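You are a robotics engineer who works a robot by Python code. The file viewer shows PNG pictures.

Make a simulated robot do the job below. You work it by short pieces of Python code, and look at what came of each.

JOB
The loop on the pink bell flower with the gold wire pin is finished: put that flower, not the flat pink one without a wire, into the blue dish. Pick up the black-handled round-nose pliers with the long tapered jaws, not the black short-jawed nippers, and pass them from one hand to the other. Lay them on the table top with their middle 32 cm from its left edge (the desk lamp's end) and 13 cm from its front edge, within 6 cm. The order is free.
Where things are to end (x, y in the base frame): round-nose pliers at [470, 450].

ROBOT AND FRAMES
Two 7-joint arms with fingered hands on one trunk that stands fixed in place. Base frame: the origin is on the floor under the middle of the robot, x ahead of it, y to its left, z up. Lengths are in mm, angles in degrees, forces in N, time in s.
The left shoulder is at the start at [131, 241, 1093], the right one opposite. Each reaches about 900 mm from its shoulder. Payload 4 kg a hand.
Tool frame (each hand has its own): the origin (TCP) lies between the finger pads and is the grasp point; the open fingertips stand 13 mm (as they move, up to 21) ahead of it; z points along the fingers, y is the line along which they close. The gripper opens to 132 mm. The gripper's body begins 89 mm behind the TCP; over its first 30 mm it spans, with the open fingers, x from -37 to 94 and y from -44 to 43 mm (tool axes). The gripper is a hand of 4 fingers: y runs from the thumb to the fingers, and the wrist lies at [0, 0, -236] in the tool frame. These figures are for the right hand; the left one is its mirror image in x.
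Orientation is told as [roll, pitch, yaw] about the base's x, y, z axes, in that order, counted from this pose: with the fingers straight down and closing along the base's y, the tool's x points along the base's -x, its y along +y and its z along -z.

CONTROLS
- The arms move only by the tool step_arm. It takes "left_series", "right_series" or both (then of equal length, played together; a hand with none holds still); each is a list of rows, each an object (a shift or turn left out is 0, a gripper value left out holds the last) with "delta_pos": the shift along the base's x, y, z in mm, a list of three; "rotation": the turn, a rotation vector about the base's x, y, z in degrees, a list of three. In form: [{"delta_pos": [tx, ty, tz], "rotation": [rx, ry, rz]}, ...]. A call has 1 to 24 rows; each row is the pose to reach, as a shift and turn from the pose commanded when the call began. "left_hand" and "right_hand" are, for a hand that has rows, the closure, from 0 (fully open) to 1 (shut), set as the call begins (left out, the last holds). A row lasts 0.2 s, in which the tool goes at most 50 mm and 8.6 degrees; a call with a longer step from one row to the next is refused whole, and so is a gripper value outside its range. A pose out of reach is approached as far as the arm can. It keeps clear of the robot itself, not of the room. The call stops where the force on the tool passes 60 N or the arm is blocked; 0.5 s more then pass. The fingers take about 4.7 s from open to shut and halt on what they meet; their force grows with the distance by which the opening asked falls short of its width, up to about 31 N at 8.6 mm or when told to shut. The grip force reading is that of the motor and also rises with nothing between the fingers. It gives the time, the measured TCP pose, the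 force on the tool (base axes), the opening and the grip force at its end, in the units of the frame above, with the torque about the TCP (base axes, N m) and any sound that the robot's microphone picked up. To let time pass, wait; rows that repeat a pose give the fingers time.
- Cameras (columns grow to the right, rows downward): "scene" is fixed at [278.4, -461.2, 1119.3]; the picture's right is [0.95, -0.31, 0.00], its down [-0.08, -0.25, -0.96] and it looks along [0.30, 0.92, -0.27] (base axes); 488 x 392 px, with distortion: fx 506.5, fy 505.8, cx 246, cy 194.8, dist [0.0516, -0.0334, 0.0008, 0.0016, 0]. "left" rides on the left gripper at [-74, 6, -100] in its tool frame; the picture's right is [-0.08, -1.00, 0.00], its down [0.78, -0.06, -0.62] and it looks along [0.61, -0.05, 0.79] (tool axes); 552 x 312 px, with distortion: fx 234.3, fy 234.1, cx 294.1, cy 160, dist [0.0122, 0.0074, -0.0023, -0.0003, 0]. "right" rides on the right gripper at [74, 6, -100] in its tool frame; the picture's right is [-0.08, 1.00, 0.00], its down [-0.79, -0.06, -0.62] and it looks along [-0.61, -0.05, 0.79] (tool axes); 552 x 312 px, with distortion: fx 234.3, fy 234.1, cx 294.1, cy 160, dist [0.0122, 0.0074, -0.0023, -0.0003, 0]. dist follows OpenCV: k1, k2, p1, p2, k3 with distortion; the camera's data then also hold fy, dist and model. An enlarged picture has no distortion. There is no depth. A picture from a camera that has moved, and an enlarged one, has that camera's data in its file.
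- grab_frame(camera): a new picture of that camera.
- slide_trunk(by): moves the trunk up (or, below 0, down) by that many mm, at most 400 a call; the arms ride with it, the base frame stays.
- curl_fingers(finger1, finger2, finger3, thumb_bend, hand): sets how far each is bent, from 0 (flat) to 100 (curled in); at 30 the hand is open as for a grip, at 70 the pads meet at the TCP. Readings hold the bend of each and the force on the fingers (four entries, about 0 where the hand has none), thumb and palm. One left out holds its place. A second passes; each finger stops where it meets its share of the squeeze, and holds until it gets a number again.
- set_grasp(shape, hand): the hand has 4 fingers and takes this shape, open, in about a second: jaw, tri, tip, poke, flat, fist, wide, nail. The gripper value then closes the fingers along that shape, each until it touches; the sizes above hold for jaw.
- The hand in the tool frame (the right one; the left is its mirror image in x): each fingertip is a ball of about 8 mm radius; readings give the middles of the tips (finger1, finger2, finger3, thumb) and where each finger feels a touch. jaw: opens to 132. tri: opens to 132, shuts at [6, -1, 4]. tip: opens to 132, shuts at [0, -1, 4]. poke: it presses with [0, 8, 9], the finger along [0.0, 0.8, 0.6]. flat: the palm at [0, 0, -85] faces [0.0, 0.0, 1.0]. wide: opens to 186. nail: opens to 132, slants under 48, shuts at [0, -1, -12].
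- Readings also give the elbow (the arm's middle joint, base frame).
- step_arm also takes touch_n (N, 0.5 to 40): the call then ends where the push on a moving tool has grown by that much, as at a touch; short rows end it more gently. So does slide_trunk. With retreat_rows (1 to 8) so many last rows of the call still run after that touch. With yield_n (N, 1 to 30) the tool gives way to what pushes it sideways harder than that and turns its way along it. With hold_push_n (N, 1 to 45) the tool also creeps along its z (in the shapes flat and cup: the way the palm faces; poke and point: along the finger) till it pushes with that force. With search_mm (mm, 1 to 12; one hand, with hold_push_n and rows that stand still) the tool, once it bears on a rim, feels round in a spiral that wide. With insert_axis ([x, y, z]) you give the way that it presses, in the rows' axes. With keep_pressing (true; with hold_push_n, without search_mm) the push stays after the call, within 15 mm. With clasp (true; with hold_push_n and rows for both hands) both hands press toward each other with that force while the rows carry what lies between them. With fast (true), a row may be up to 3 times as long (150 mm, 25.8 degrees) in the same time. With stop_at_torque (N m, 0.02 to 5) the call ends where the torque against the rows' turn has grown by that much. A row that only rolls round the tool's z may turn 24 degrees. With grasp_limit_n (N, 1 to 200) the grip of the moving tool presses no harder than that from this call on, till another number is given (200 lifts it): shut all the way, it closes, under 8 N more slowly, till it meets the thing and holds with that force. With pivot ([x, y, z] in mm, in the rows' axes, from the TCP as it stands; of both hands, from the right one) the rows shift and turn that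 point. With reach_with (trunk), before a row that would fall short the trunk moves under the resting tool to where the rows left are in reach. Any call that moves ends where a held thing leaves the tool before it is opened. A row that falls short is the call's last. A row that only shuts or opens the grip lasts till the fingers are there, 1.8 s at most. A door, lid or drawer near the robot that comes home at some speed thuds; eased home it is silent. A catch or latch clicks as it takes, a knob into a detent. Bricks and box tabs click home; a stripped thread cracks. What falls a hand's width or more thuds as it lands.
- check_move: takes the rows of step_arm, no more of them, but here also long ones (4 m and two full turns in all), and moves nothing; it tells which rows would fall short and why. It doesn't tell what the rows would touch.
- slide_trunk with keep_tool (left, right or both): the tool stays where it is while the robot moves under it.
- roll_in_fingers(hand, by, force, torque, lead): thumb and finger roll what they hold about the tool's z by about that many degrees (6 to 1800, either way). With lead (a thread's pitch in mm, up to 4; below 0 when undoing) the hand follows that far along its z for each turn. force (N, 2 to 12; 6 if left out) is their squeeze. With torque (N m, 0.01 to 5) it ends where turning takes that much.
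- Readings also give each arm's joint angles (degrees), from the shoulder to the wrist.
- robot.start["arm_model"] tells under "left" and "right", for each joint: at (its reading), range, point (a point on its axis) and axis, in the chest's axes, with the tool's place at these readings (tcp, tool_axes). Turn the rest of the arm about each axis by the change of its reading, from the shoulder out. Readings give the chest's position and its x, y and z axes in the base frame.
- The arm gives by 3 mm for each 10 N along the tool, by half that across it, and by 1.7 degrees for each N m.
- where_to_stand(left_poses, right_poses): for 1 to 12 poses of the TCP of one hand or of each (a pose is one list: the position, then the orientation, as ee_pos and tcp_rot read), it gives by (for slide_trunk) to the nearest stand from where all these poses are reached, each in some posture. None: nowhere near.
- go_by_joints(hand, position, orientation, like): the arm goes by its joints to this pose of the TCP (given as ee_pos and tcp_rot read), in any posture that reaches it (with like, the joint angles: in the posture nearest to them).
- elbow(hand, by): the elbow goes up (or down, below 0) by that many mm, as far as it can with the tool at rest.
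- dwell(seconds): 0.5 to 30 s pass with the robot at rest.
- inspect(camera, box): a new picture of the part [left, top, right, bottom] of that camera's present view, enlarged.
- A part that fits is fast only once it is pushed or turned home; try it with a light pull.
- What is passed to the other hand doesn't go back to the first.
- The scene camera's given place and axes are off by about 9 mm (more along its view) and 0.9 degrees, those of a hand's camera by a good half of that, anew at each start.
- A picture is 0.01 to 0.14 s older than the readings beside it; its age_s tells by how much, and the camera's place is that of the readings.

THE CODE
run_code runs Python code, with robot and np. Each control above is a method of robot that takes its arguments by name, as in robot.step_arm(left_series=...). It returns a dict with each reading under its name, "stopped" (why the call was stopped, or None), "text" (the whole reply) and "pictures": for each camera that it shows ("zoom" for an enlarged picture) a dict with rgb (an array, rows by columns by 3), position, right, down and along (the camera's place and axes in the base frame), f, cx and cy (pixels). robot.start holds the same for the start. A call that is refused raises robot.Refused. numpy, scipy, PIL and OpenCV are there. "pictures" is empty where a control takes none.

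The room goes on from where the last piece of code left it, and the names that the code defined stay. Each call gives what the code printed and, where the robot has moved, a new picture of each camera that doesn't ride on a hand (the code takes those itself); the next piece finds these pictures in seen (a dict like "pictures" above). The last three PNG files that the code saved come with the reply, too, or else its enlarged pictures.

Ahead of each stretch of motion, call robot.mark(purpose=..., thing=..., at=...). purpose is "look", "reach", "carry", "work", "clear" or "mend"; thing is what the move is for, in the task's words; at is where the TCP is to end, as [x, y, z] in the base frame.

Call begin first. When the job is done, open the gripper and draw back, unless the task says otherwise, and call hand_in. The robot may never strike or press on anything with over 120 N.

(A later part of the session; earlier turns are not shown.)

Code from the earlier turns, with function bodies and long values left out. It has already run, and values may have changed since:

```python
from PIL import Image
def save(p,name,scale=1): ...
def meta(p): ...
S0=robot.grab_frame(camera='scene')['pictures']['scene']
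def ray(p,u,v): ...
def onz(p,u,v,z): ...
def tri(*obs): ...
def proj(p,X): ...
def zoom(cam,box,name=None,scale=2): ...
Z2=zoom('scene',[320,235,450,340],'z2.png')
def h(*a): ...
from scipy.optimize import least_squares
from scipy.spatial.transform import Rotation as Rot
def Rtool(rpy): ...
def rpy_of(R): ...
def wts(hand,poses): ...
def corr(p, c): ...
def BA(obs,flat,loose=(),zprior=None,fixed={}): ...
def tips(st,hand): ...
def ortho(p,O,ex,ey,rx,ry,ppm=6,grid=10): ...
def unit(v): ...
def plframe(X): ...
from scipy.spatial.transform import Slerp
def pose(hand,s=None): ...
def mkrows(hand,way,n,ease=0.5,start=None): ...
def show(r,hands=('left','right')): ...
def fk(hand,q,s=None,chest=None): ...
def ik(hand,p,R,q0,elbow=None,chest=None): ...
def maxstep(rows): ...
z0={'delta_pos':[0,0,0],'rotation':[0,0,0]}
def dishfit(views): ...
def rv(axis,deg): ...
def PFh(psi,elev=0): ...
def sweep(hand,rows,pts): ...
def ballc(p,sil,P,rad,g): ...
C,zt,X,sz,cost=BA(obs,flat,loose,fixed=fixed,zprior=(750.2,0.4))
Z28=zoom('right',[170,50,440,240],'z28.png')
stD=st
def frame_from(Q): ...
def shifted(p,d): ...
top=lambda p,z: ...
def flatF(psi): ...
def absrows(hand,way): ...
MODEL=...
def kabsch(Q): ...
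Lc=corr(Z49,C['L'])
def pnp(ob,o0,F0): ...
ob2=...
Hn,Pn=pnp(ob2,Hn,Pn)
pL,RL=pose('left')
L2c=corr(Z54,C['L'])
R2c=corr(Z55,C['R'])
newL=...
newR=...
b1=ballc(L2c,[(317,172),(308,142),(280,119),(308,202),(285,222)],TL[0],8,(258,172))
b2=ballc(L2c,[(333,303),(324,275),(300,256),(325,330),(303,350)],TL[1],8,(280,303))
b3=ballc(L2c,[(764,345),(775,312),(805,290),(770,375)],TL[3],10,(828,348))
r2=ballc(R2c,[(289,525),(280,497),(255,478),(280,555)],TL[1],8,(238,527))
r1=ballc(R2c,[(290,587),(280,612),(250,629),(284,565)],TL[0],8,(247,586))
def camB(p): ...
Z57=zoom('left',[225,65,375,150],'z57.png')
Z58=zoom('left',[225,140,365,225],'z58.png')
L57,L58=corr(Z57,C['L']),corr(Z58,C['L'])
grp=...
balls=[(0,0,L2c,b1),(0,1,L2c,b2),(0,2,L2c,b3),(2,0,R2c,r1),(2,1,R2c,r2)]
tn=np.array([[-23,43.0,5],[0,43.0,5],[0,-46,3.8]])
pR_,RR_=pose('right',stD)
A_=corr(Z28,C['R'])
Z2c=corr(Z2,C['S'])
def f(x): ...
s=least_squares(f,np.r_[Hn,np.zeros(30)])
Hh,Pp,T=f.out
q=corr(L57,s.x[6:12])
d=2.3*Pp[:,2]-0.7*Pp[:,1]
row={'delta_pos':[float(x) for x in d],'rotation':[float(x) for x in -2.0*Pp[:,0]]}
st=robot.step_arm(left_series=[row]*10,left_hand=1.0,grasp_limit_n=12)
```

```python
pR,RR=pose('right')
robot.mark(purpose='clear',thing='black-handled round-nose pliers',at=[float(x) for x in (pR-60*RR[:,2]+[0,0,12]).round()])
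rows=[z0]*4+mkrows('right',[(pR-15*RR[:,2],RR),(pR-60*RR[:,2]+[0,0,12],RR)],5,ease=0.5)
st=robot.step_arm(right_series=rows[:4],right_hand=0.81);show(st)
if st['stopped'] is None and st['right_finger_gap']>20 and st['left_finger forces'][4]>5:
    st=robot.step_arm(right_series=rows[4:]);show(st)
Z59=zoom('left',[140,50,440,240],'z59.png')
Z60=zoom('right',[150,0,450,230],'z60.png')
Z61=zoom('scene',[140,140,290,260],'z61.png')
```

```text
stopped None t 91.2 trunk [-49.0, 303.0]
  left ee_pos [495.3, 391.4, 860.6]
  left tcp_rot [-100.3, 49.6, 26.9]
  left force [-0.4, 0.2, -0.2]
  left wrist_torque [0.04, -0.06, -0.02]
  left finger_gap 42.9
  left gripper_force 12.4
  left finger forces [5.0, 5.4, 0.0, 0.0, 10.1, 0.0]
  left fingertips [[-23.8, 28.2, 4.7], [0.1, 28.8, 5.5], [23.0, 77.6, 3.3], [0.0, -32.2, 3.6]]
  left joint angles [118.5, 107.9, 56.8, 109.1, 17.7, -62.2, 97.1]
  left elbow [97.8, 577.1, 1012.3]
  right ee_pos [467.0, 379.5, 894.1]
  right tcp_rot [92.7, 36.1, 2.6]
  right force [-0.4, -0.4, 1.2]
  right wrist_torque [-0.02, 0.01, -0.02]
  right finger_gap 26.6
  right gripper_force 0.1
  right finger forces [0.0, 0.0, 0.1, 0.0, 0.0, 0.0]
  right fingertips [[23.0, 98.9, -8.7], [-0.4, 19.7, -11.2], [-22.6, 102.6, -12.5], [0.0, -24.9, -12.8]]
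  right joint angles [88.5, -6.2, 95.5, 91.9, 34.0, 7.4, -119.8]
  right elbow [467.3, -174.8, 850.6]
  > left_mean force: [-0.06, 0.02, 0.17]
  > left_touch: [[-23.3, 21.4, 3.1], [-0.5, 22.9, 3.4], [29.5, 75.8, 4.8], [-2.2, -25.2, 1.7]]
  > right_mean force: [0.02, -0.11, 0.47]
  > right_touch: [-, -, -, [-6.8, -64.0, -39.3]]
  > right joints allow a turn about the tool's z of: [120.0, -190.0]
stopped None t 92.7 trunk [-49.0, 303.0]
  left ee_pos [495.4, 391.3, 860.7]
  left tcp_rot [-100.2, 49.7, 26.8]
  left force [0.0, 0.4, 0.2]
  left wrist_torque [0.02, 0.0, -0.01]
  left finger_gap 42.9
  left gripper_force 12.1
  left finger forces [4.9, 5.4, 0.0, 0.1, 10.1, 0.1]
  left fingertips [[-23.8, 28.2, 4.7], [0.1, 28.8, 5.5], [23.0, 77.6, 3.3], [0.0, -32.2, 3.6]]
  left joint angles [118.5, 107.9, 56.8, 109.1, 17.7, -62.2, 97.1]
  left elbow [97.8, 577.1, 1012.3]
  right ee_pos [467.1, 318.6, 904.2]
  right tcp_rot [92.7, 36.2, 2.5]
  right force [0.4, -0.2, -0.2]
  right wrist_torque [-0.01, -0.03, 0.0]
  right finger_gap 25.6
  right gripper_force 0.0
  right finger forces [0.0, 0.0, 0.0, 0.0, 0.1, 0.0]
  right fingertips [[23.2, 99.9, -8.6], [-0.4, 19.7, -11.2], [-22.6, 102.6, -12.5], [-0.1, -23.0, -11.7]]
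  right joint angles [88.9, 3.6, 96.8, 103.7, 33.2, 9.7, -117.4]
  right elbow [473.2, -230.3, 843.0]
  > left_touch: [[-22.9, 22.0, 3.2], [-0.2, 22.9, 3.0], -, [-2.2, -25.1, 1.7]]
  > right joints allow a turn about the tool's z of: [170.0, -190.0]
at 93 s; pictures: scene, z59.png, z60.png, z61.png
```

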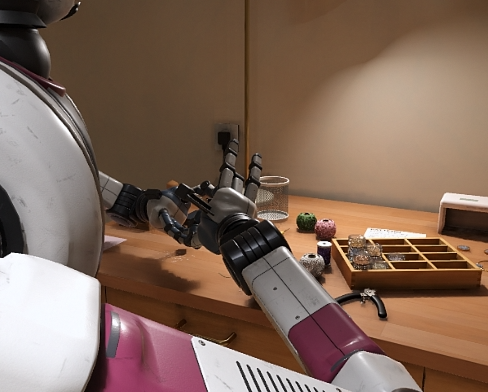

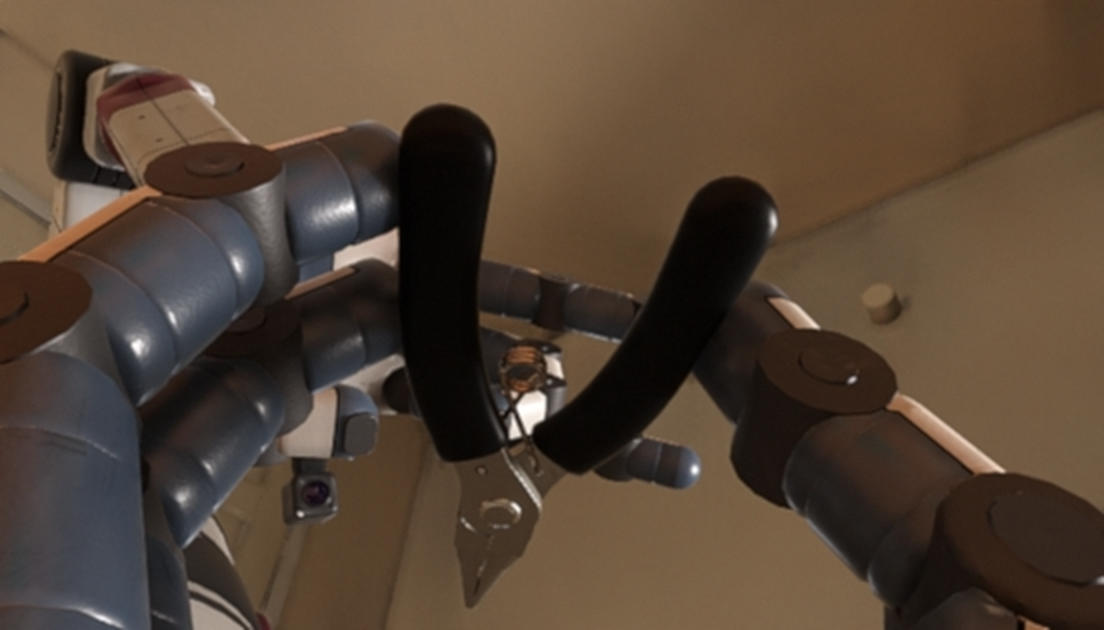

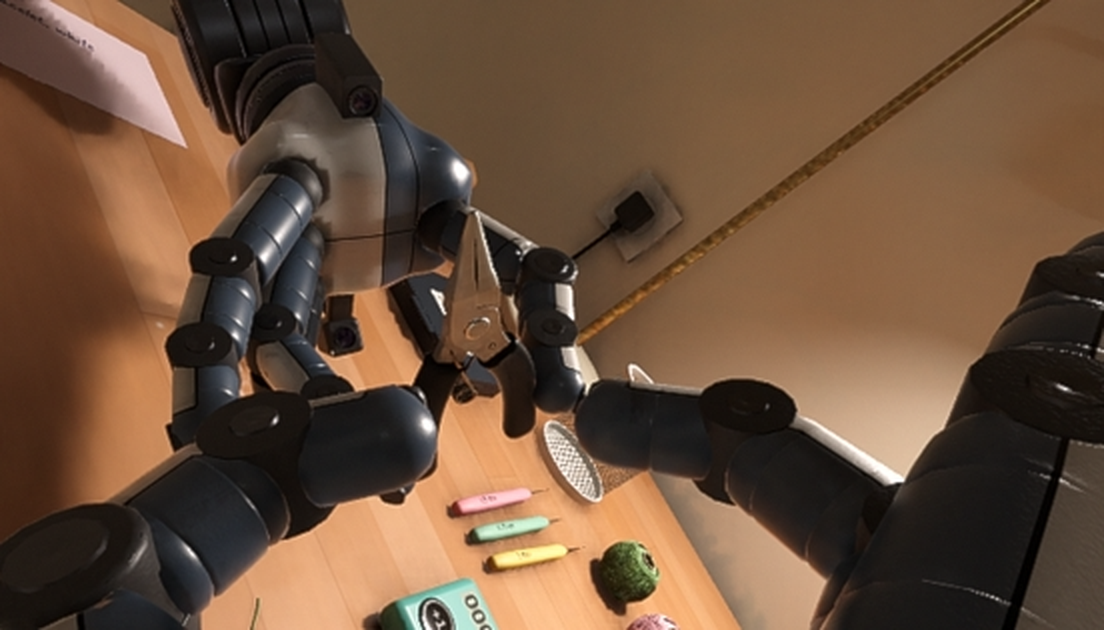

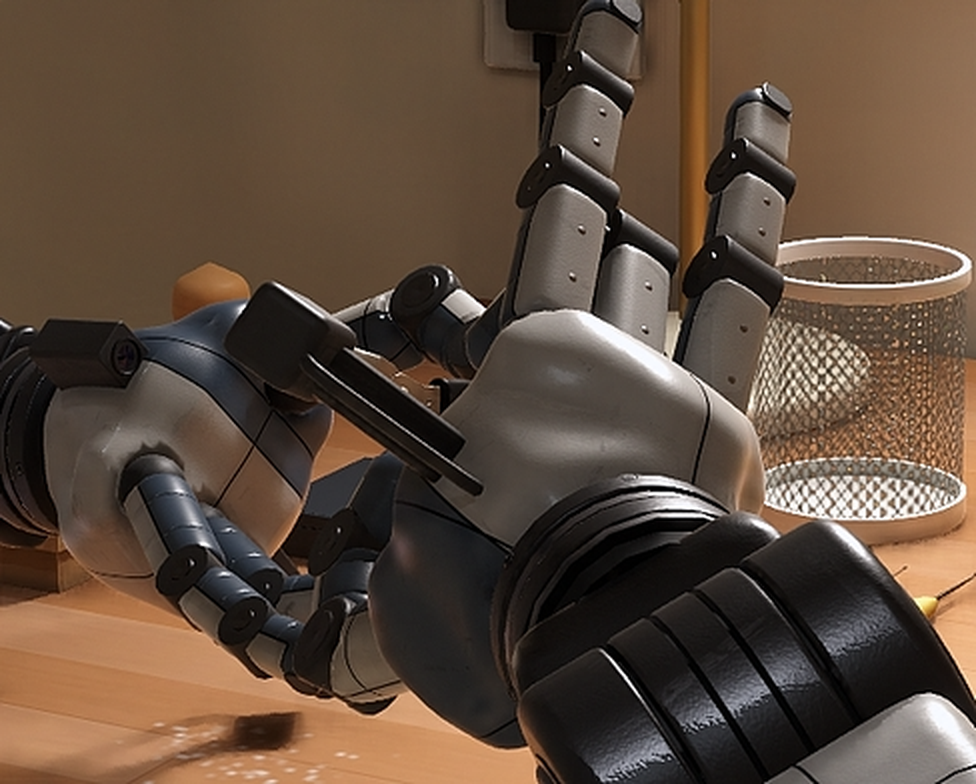

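```python
pL,RL=pose('left');pR,RR=pose('right');Lc=corr(Z59,C['L']);Rc=corr(Z60,C['R'])
MODEL.update({'chL':[-70,20.3,0],'chR':[-70,-20.3,0],'ctip':[36.8,0,0]})
H_,P2=pnp([('chL',Lc,(447,149)),('chR',Lc,(734,219)),('pivotB',Lc,(500,512)),('ctip',Lc,(471,603)),('ctip',Rc,(475,213)),('pivot',Rc,(477,329)),('chR',Rc,(518,423))],Hh,Pp)
oL=RL.T@(H_-pL);FL=RL.T@P2;print(oL.round(1),FL.T.round(3))
mid=oL+FL@[-19,0,0]
Rp=Rtool([0,0,15]);Tp=np.array([470,450,0])-Rp@mid;Tp[2]=782;print(Tp)
slL=Slerp([0,1],Rot.from_matrix([RL,Rp]));Re=Rtool([0,0,-36]);slR=Slerp([0,1],Rot.from_matrix([RR,Re]))
rowsL=mkrows('left',[([494,430,858],slL(0.45).as_matrix()),([Tp[0],Tp[1],812],slL(0.92).as_matrix()),(Tp,Rp)],22,ease=0.9)
rowsR=mkrows('right',[([475,230,920],slR(0.25).as_matrix()),([500,110,930],Re)],22,ease=0.6)
c=robot.check_move(left_series=rowsL,right_series=rowsR)['text'];print(maxstep(rowsL),maxstep(rowsR),c)
sw=sweep('left',rowsL,[[-94,17,-110],[23,85,10],oL+FL@[37,0,0],[0,0,-236]])
for x in sw[::2]: print(x.round(0).astype(int).tolist())
print(robot.check_move(left_series=rowsL+absrows('left',[([Tp[0],Tp[1],762],Rp),([Tp[0],Tp[1],900],Rp)]),right_series=rowsR+rowsR[-1:]*2)['text'].split('\n')[0])
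if c.startswith('every') and sw[:,:3,2].min()>758 and maxstep(rowsL)[1]<8.6:
    robot.mark(purpose='carry',thing='black-handled round-nose pliers',at=[float(round(Tp[0])),float(round(Tp[1])),764])
    st=robot.step_arm(left_series=rowsL,right_series=rowsR,right_hand=0.0);show(st)
    L12=robot.grab_frame(camera='left')['pictures']['left'];save(L12,'l.png',2)
    R12=robot.grab_frame(camera='right')['pictures']['right'];save(R12,'r.png',2)
    Z62=zoom('scene',[120,180,270,300],'z62.png')
```

```text
res [[0.8, 0.4], [-0.2, 1.5], [-0.1, 1.6], [0.6, 1.2], [-0.4, 1.5], [0.5, 1.7], [-0.7, 1.5]]
[44.   7.5  4.2] [[ 0.987  0.159  0.036]
 [-0.162  0.979  0.12 ]
 [-0.016 -0.125  0.992]]
[495.5742034  452.16633106 782.        ]
(np.float64(11.5), np.float64(7.5)) (np.float64(16.2), np.float64(5.4)) every row is in reach
left fingertips at the last pose, as now bent (base frame): [[510.0, 486.0, 777.0], [487.0, 481.0, 777.0], [453.0, 522.0, 779.0], [503.0, 422.0, 779.0]]
right fingertips at the last pose, as now bent (base frame): [[541.0, 204.0, 937.0], [513.0, 126.0, 938.0], [579.0, 179.0, 939.0], [487.0, 91.0, 939.0]]
[[478, 503, 768], [437, 336, 824], [444, 357, 914], [364, 587, 837]]
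[[483, 516, 778], [434, 348, 820], [442, 360, 910], [372, 599, 854]]
[[492, 536, 795], [431, 367, 813], [439, 365, 904], [387, 614, 884]]
[[505, 555, 820], [427, 392, 806], [434, 373, 896], [407, 625, 923]]
[[520, 568, 850], [426, 421, 802], [429, 383, 886], [429, 625, 966]]
[[537, 570, 881], [427, 450, 802], [424, 394, 874], [452, 610, 1008]]
[[553, 564, 904], [430, 479, 801], [421, 408, 859], [471, 582, 1038]]
[[566, 549, 916], [436, 502, 799], [418, 421, 840], [484, 547, 1051]]
[[574, 529, 917], [442, 517, 795], [416, 432, 820], [492, 510, 1051]]
[[579, 509, 911], [447, 524, 789], [415, 439, 802], [495, 477, 1041]]
[[582, 496, 896], [451, 528, 775], [414, 443, 781], [496, 456, 1022]]
every row is in reach
stopped None t 97.6 trunk [-49.0, 303.0]
  left ee_pos [494.3, 453.4, 782.6]
  left tcp_rot [-0.1, 0.2, 15.1]
  left force [-0.2, -0.7, -0.7]
  left wrist_torque [0.02, 0.02, 0.02]
  left finger_gap 42.9
  left gripper_force 12.0
  left finger forces [4.7, 5.4, 0.0, 0.0, 10.2, 0.1]
  left fingertips [[-23.8, 28.2, 4.7], [0.1, 28.8, 5.5], [23.0, 77.6, 3.3], [0.0, -32.2, 3.6]]
  left joint angles [111.9, 90.4, 96.9, 120.3, -90.5, -88.8, 135.0]
  left elbow [205.2, 584.9, 1026.7]
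  right ee_pos [500.1, 109.9, 928.3]
  right tcp_rot [-0.3, 0.2, -36.1]
  right force [0.6, -0.2, 0.1]
  right wrist_torque [0.0, -0.03, 0.0]
  right finger_gap 130.9
  right gripper_force 0.0
  right finger forces [0.0, 0.0, 0.1, 0.1, 0.1, 0.0]
  right fingertips [[22.6, 100.5, -10.0], [-1.0, 74.6, 5.8], [-22.6, 102.6, -12.5], [-0.5, -76.2, 3.0]]
  right joint angles [148.5, -0.6, 84.8, 93.6, 118.3, 83.5, -142.7]
  right elbow [481.8, -206.6, 1188.3]
  > left_touch: [[-23.2, 22.3, 2.7], [-0.2, 23.2, 3.7], -, [-1.8, -25.1, 1.8]]
  > left joints allow a turn about the tool's z of: [300.0, -30.0]
  > right joints allow a turn about the tool's z of: [330.0, -30.0]
at 98 s; pictures: scene, l.png, r.png, z62.png
```

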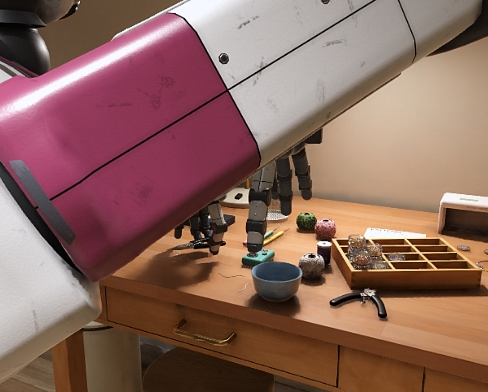

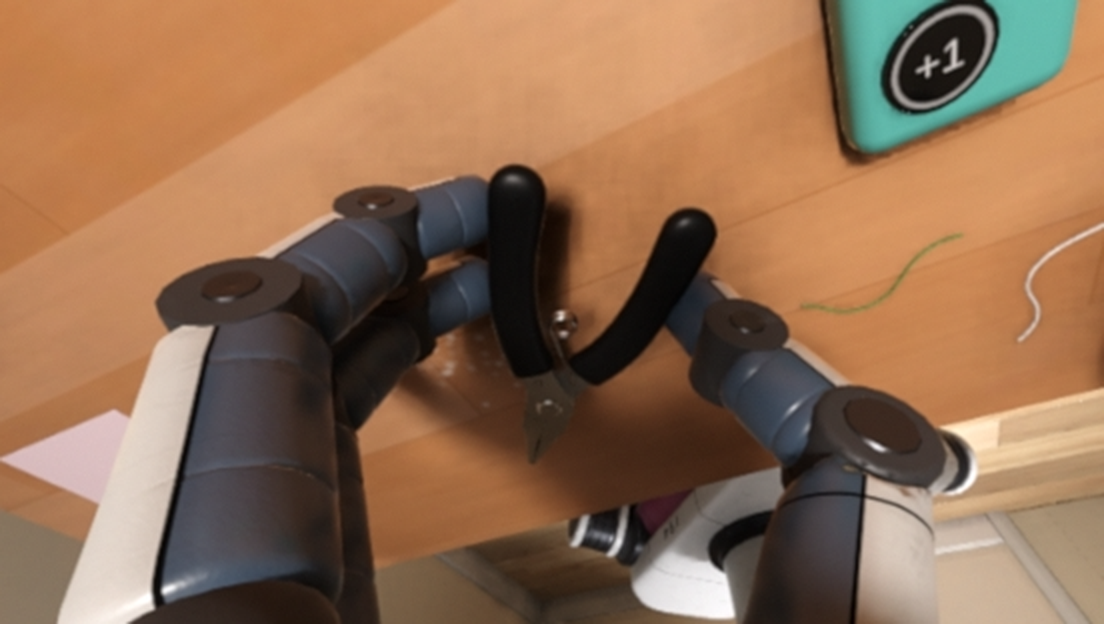

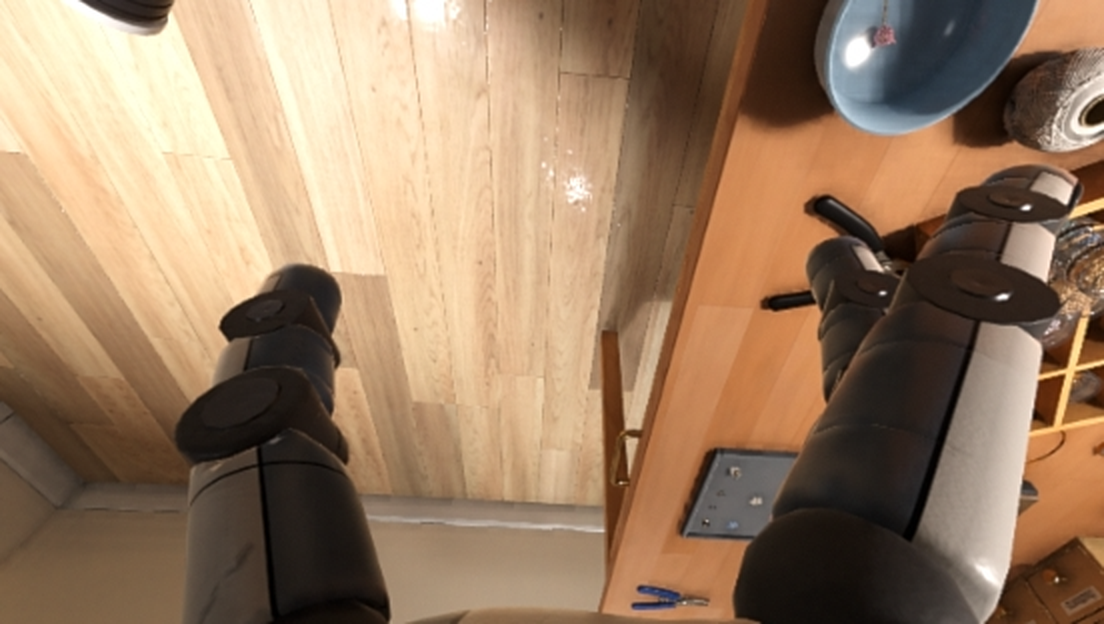

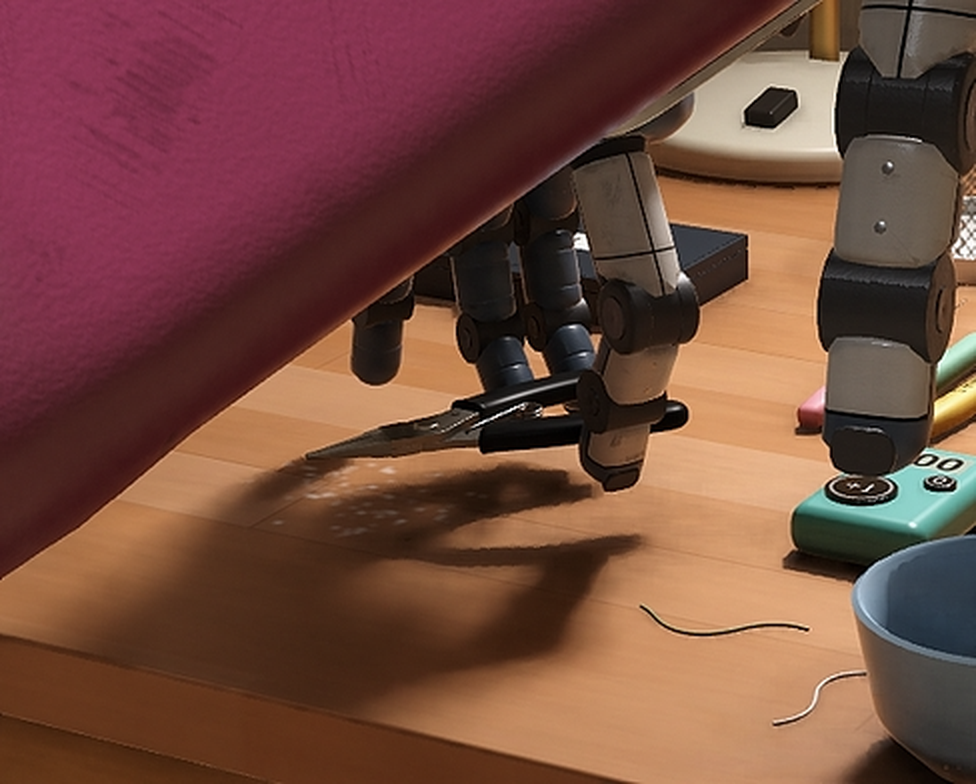

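```python
pL,RL=pose('left')
st=robot.step_arm(left_series=mkrows('left',[([495,452.5,764],RL)],4,ease=0.3),touch_n=2);show(st,['left'])
if st['left_ee_pos'][2]<768:
    robot.mark(purpose='clear',thing='black-handled round-nose pliers',at=[470,460,900])
    st=robot.step_arm(left_series=[z0]*6,left_hand=0.42);show(st,['left'])
Z63=zoom('left',[140,50,440,240],'z63.png')
Z62=zoom('scene',[120,180,270,300],'z62.png')
```

```text
stopped stopped in row 4 (left hand): the force on the tool changed by as much as was asked; the commanded pose now lies on the row's line, as far along as the tool got t 99.2 trunk [-48.0, 303.0]
  left ee_pos [496.3, 452.0, 764.0]
  left tcp_rot [-0.1, 0.2, 15.1]
  left force [0.0, 0.1, 1.6]
  left wrist_torque [0.07, -0.02, 0.01]
  left finger_gap 42.9
  left gripper_force 11.9
  left finger forces [6.2, 6.3, 0.1, 0.0, 10.5, 0.0]
  left fingertips [[-23.8, 28.2, 4.7], [-0.2, 27.1, 4.6], [23.0, 77.6, 3.3], [0.0, -32.2, 3.6]]
  left joint angles [110.6, 90.1, 95.1, 120.2, -92.2, -86.1, 135.3]
  left elbow [209.3, 583.7, 1025.3]
  > left_touch: [[-23.3, 24.6, 7.5], [0.2, 23.1, 3.0], -, [-2.7, -24.5, 2.4]]
  > left joints allow a turn about the tool's z of: [300.0, -30.0]
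  > stopped in row 4 (left hand): the force on the tool changed by as much as was asked; the commanded pose now lies on the row's line, as far along as the tool got
stopped None t 101.5 trunk [-48.0, 303.0]
  left ee_pos [496.2, 452.2, 764.0]
  left tcp_rot [-0.1, 0.2, 15.1]
  left force [-0.2, 0.1, 1.1]
  left wrist_torque [0.09, -0.02, 0.04]
  left finger_gap 77.0
  left gripper_force 0.2
  left finger forces [0.9, 0.3, 0.1, 0.1, 0.0, 0.0]
  left fingertips [[-22.9, 45.8, 4.4], [-0.4, 46.1, 4.6], [23.4, 101.0, -11.8], [-0.5, -47.3, 3.4]]
  left joint angles [110.6, 90.1, 95.1, 120.2, -92.2, -86.2, 135.3]
  left elbow [209.3, 583.7, 1025.3]
  > left_mean force: [-0.21, -0.13, 1.05]
  > left_touch: [[-24.9, 47.3, 14.2], [-3.5, 48.4, 14.8], -, -]
  > right_mean force: [0.03, 0.0, 0.09]
  > left joints allow a turn about the tool's z of: [300.0, -30.0]
at 102 s; pictures: scene, z63.png, z62.png
```

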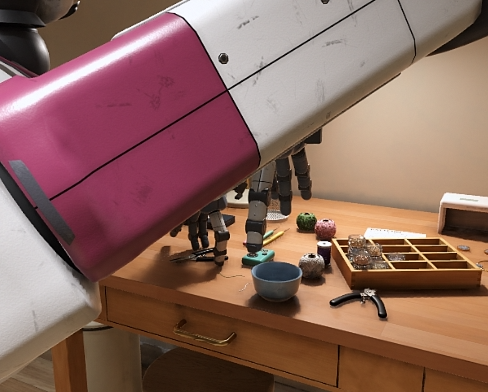

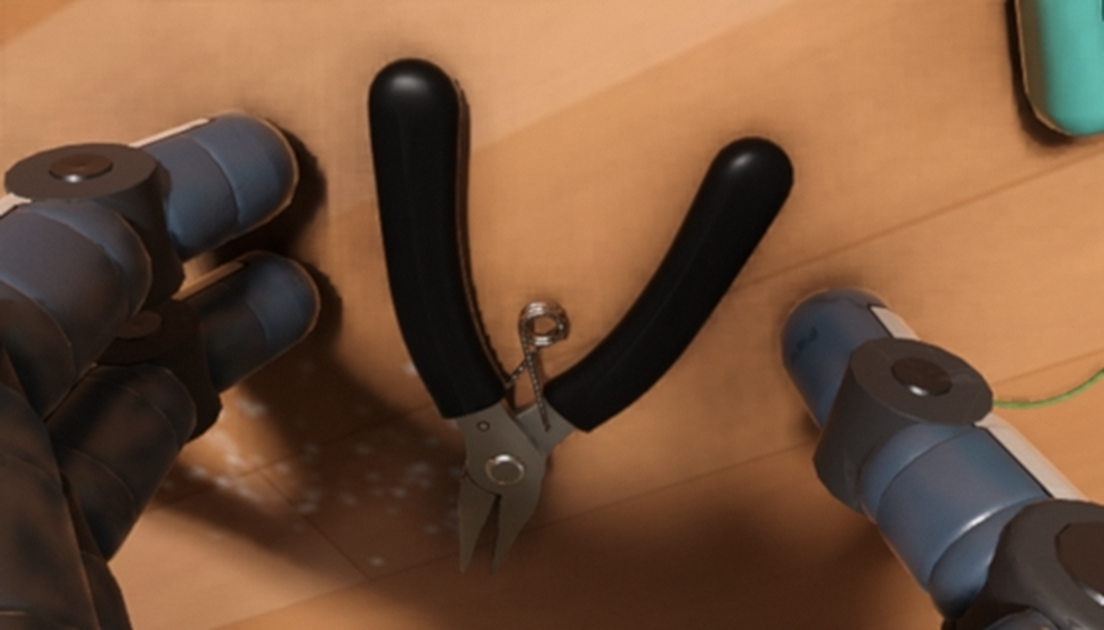

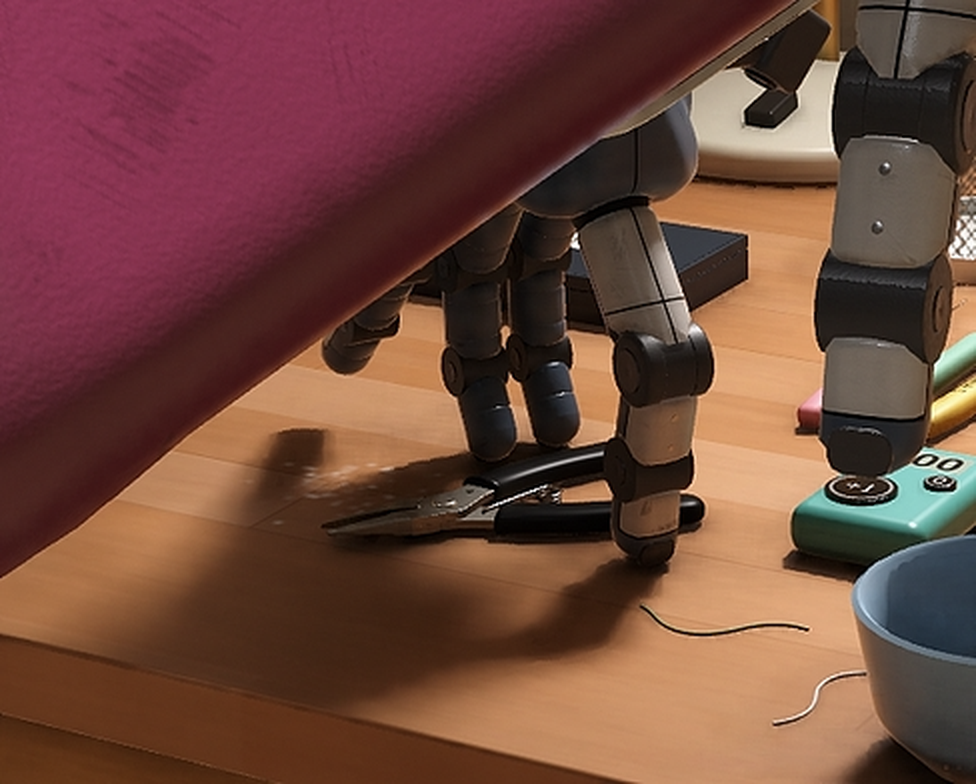

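```python
pL,RL=pose('left');Lc=corr(Z63,C['L'])
tp=(onz(Lc,*h(463,571),754.3)+onz(Lc,*h(494,573),754.3))/2;en=(onz(Lc,*h(412,59),754.3)+onz(Lc,*h(770,142),754.3))/2
m=(tp+en)/2;cor=X['corner'];print('middle',m.round(),'from left',((m-cor)@[.7071,-.7071,0]).round(),'from front',((m-cor)@[.7071,.7071,0]).round())
rows=mkrows('left',[(pL+[0,0,150],RL)],10,ease=1.0)
c=robot.check_move(left_series=rows)['text'];print(c)
if c.startswith('every'):
    robot.mark(purpose='clear',thing='black-handled round-nose pliers',at=[496,452,914])
    st=robot.step_arm(left_series=rows,left_hand=0.0);show(st,['left'])
S9=robot.grab_frame(camera='scene')['pictures']['scene']
Image.fromarray(np.vstack([S0['rgb'][160:360],S9['rgb'][160:360]]).astype(np.uint8)).resize((1220,1000),Image.LANCZOS).save('cmp.png')
L13=robot.grab_frame(camera='left')['pictures']['left'];save(L13,'l.png',2)
Z64=zoom('right',[390,0,540,85],'z64.png')
```

```text
middle [477. 449. 754.] from left 318.0 from front 133.0
every row is in reach
left fingertips at the last pose, as now bent (base frame): [[506.0, 502.0, 909.0], [484.0, 496.0, 909.0], [447.0, 544.0, 925.0], [508.0, 406.0, 911.0]]
stopped None t 103.8 trunk [-48.0, 303.0]
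  left ee_pos [496.6, 451.6, 914.8]
  left tcp_rot [-0.2, 0.2, 15.1]
  left force [0.2, -0.5, 0.6]
  left wrist_torque [-0.01, 0.0, -0.02]
  left finger_gap 132.0
  left gripper_force 0.2
  left finger forces [0.0, 0.1, 0.1, 0.0, 0.0, 0.1]
  left fingertips [[-23.0, 74.9, 5.2], [0.5, 73.8, 4.3], [23.1, 100.5, -10.1], [-0.6, -76.4, 3.0]]
  left joint angles [126.2, 86.4, 106.1, 115.8, -79.4, -109.6, 136.5]
  left elbow [228.7, 583.4, 1038.6]
  > left joints allow a turn about the tool's z of: [300.0, -30.0]
at 104 s; pictures: scene, cmp.png, l.png, z64.png
```

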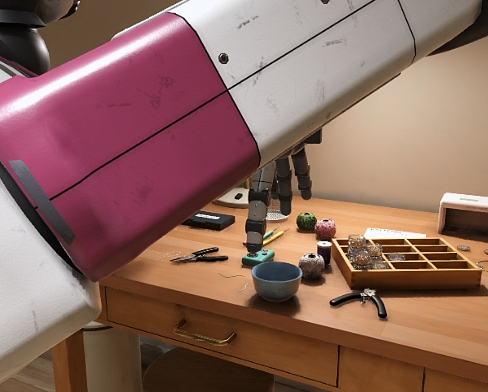

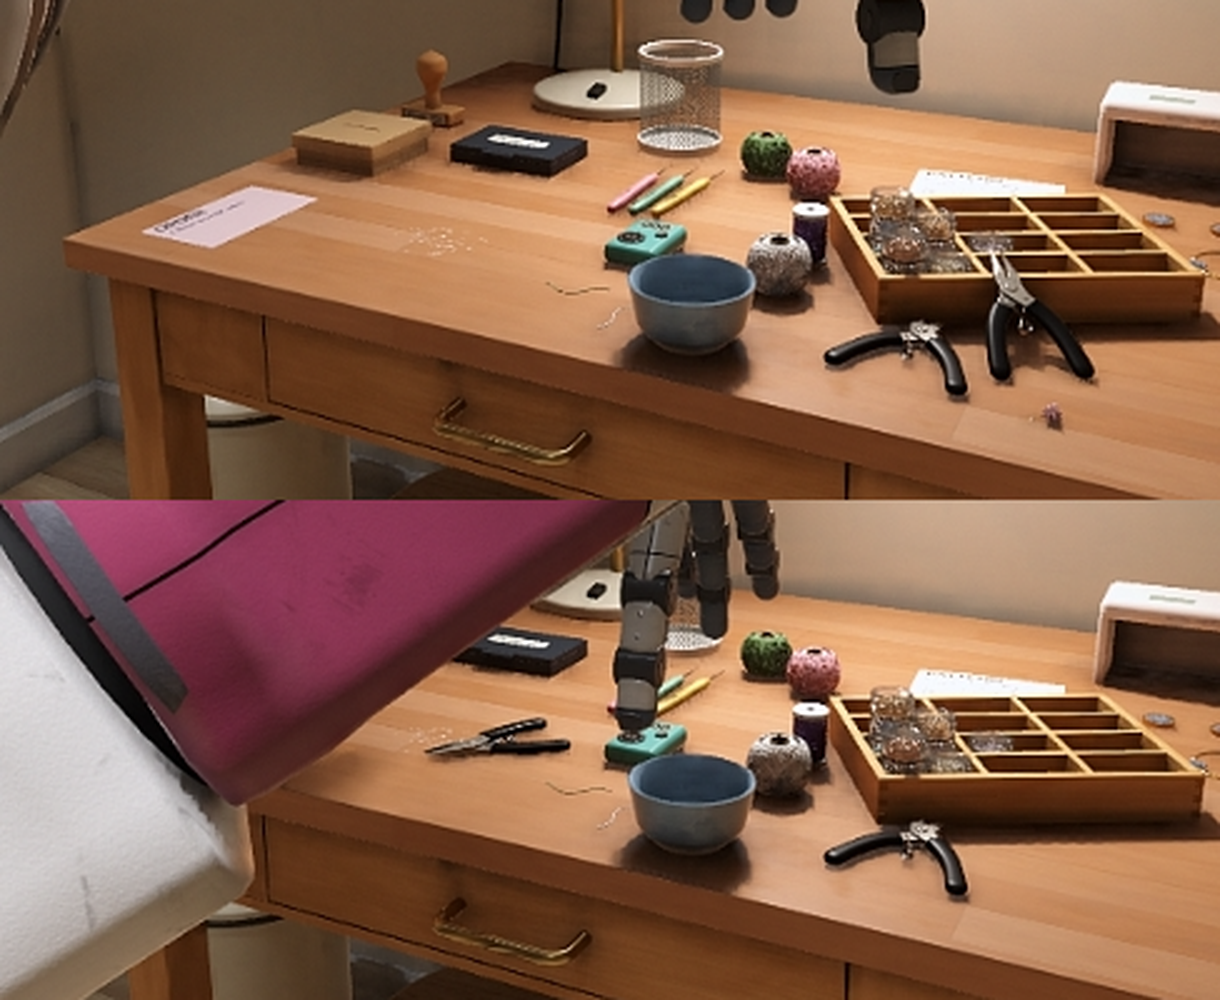

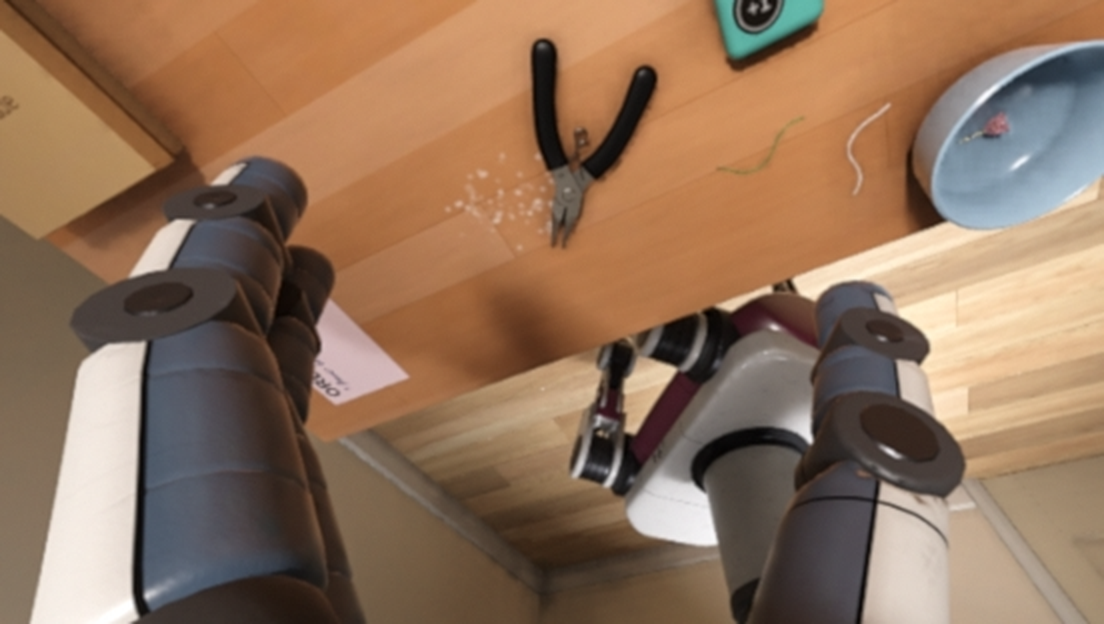

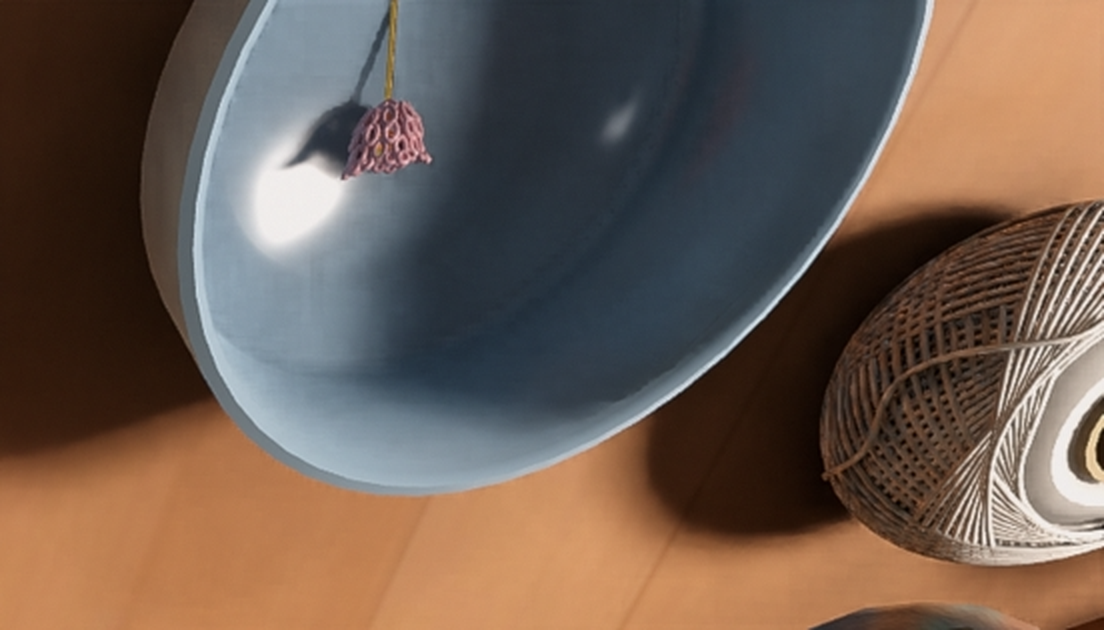

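Request:
hand_in()

```text
Handed in.
```

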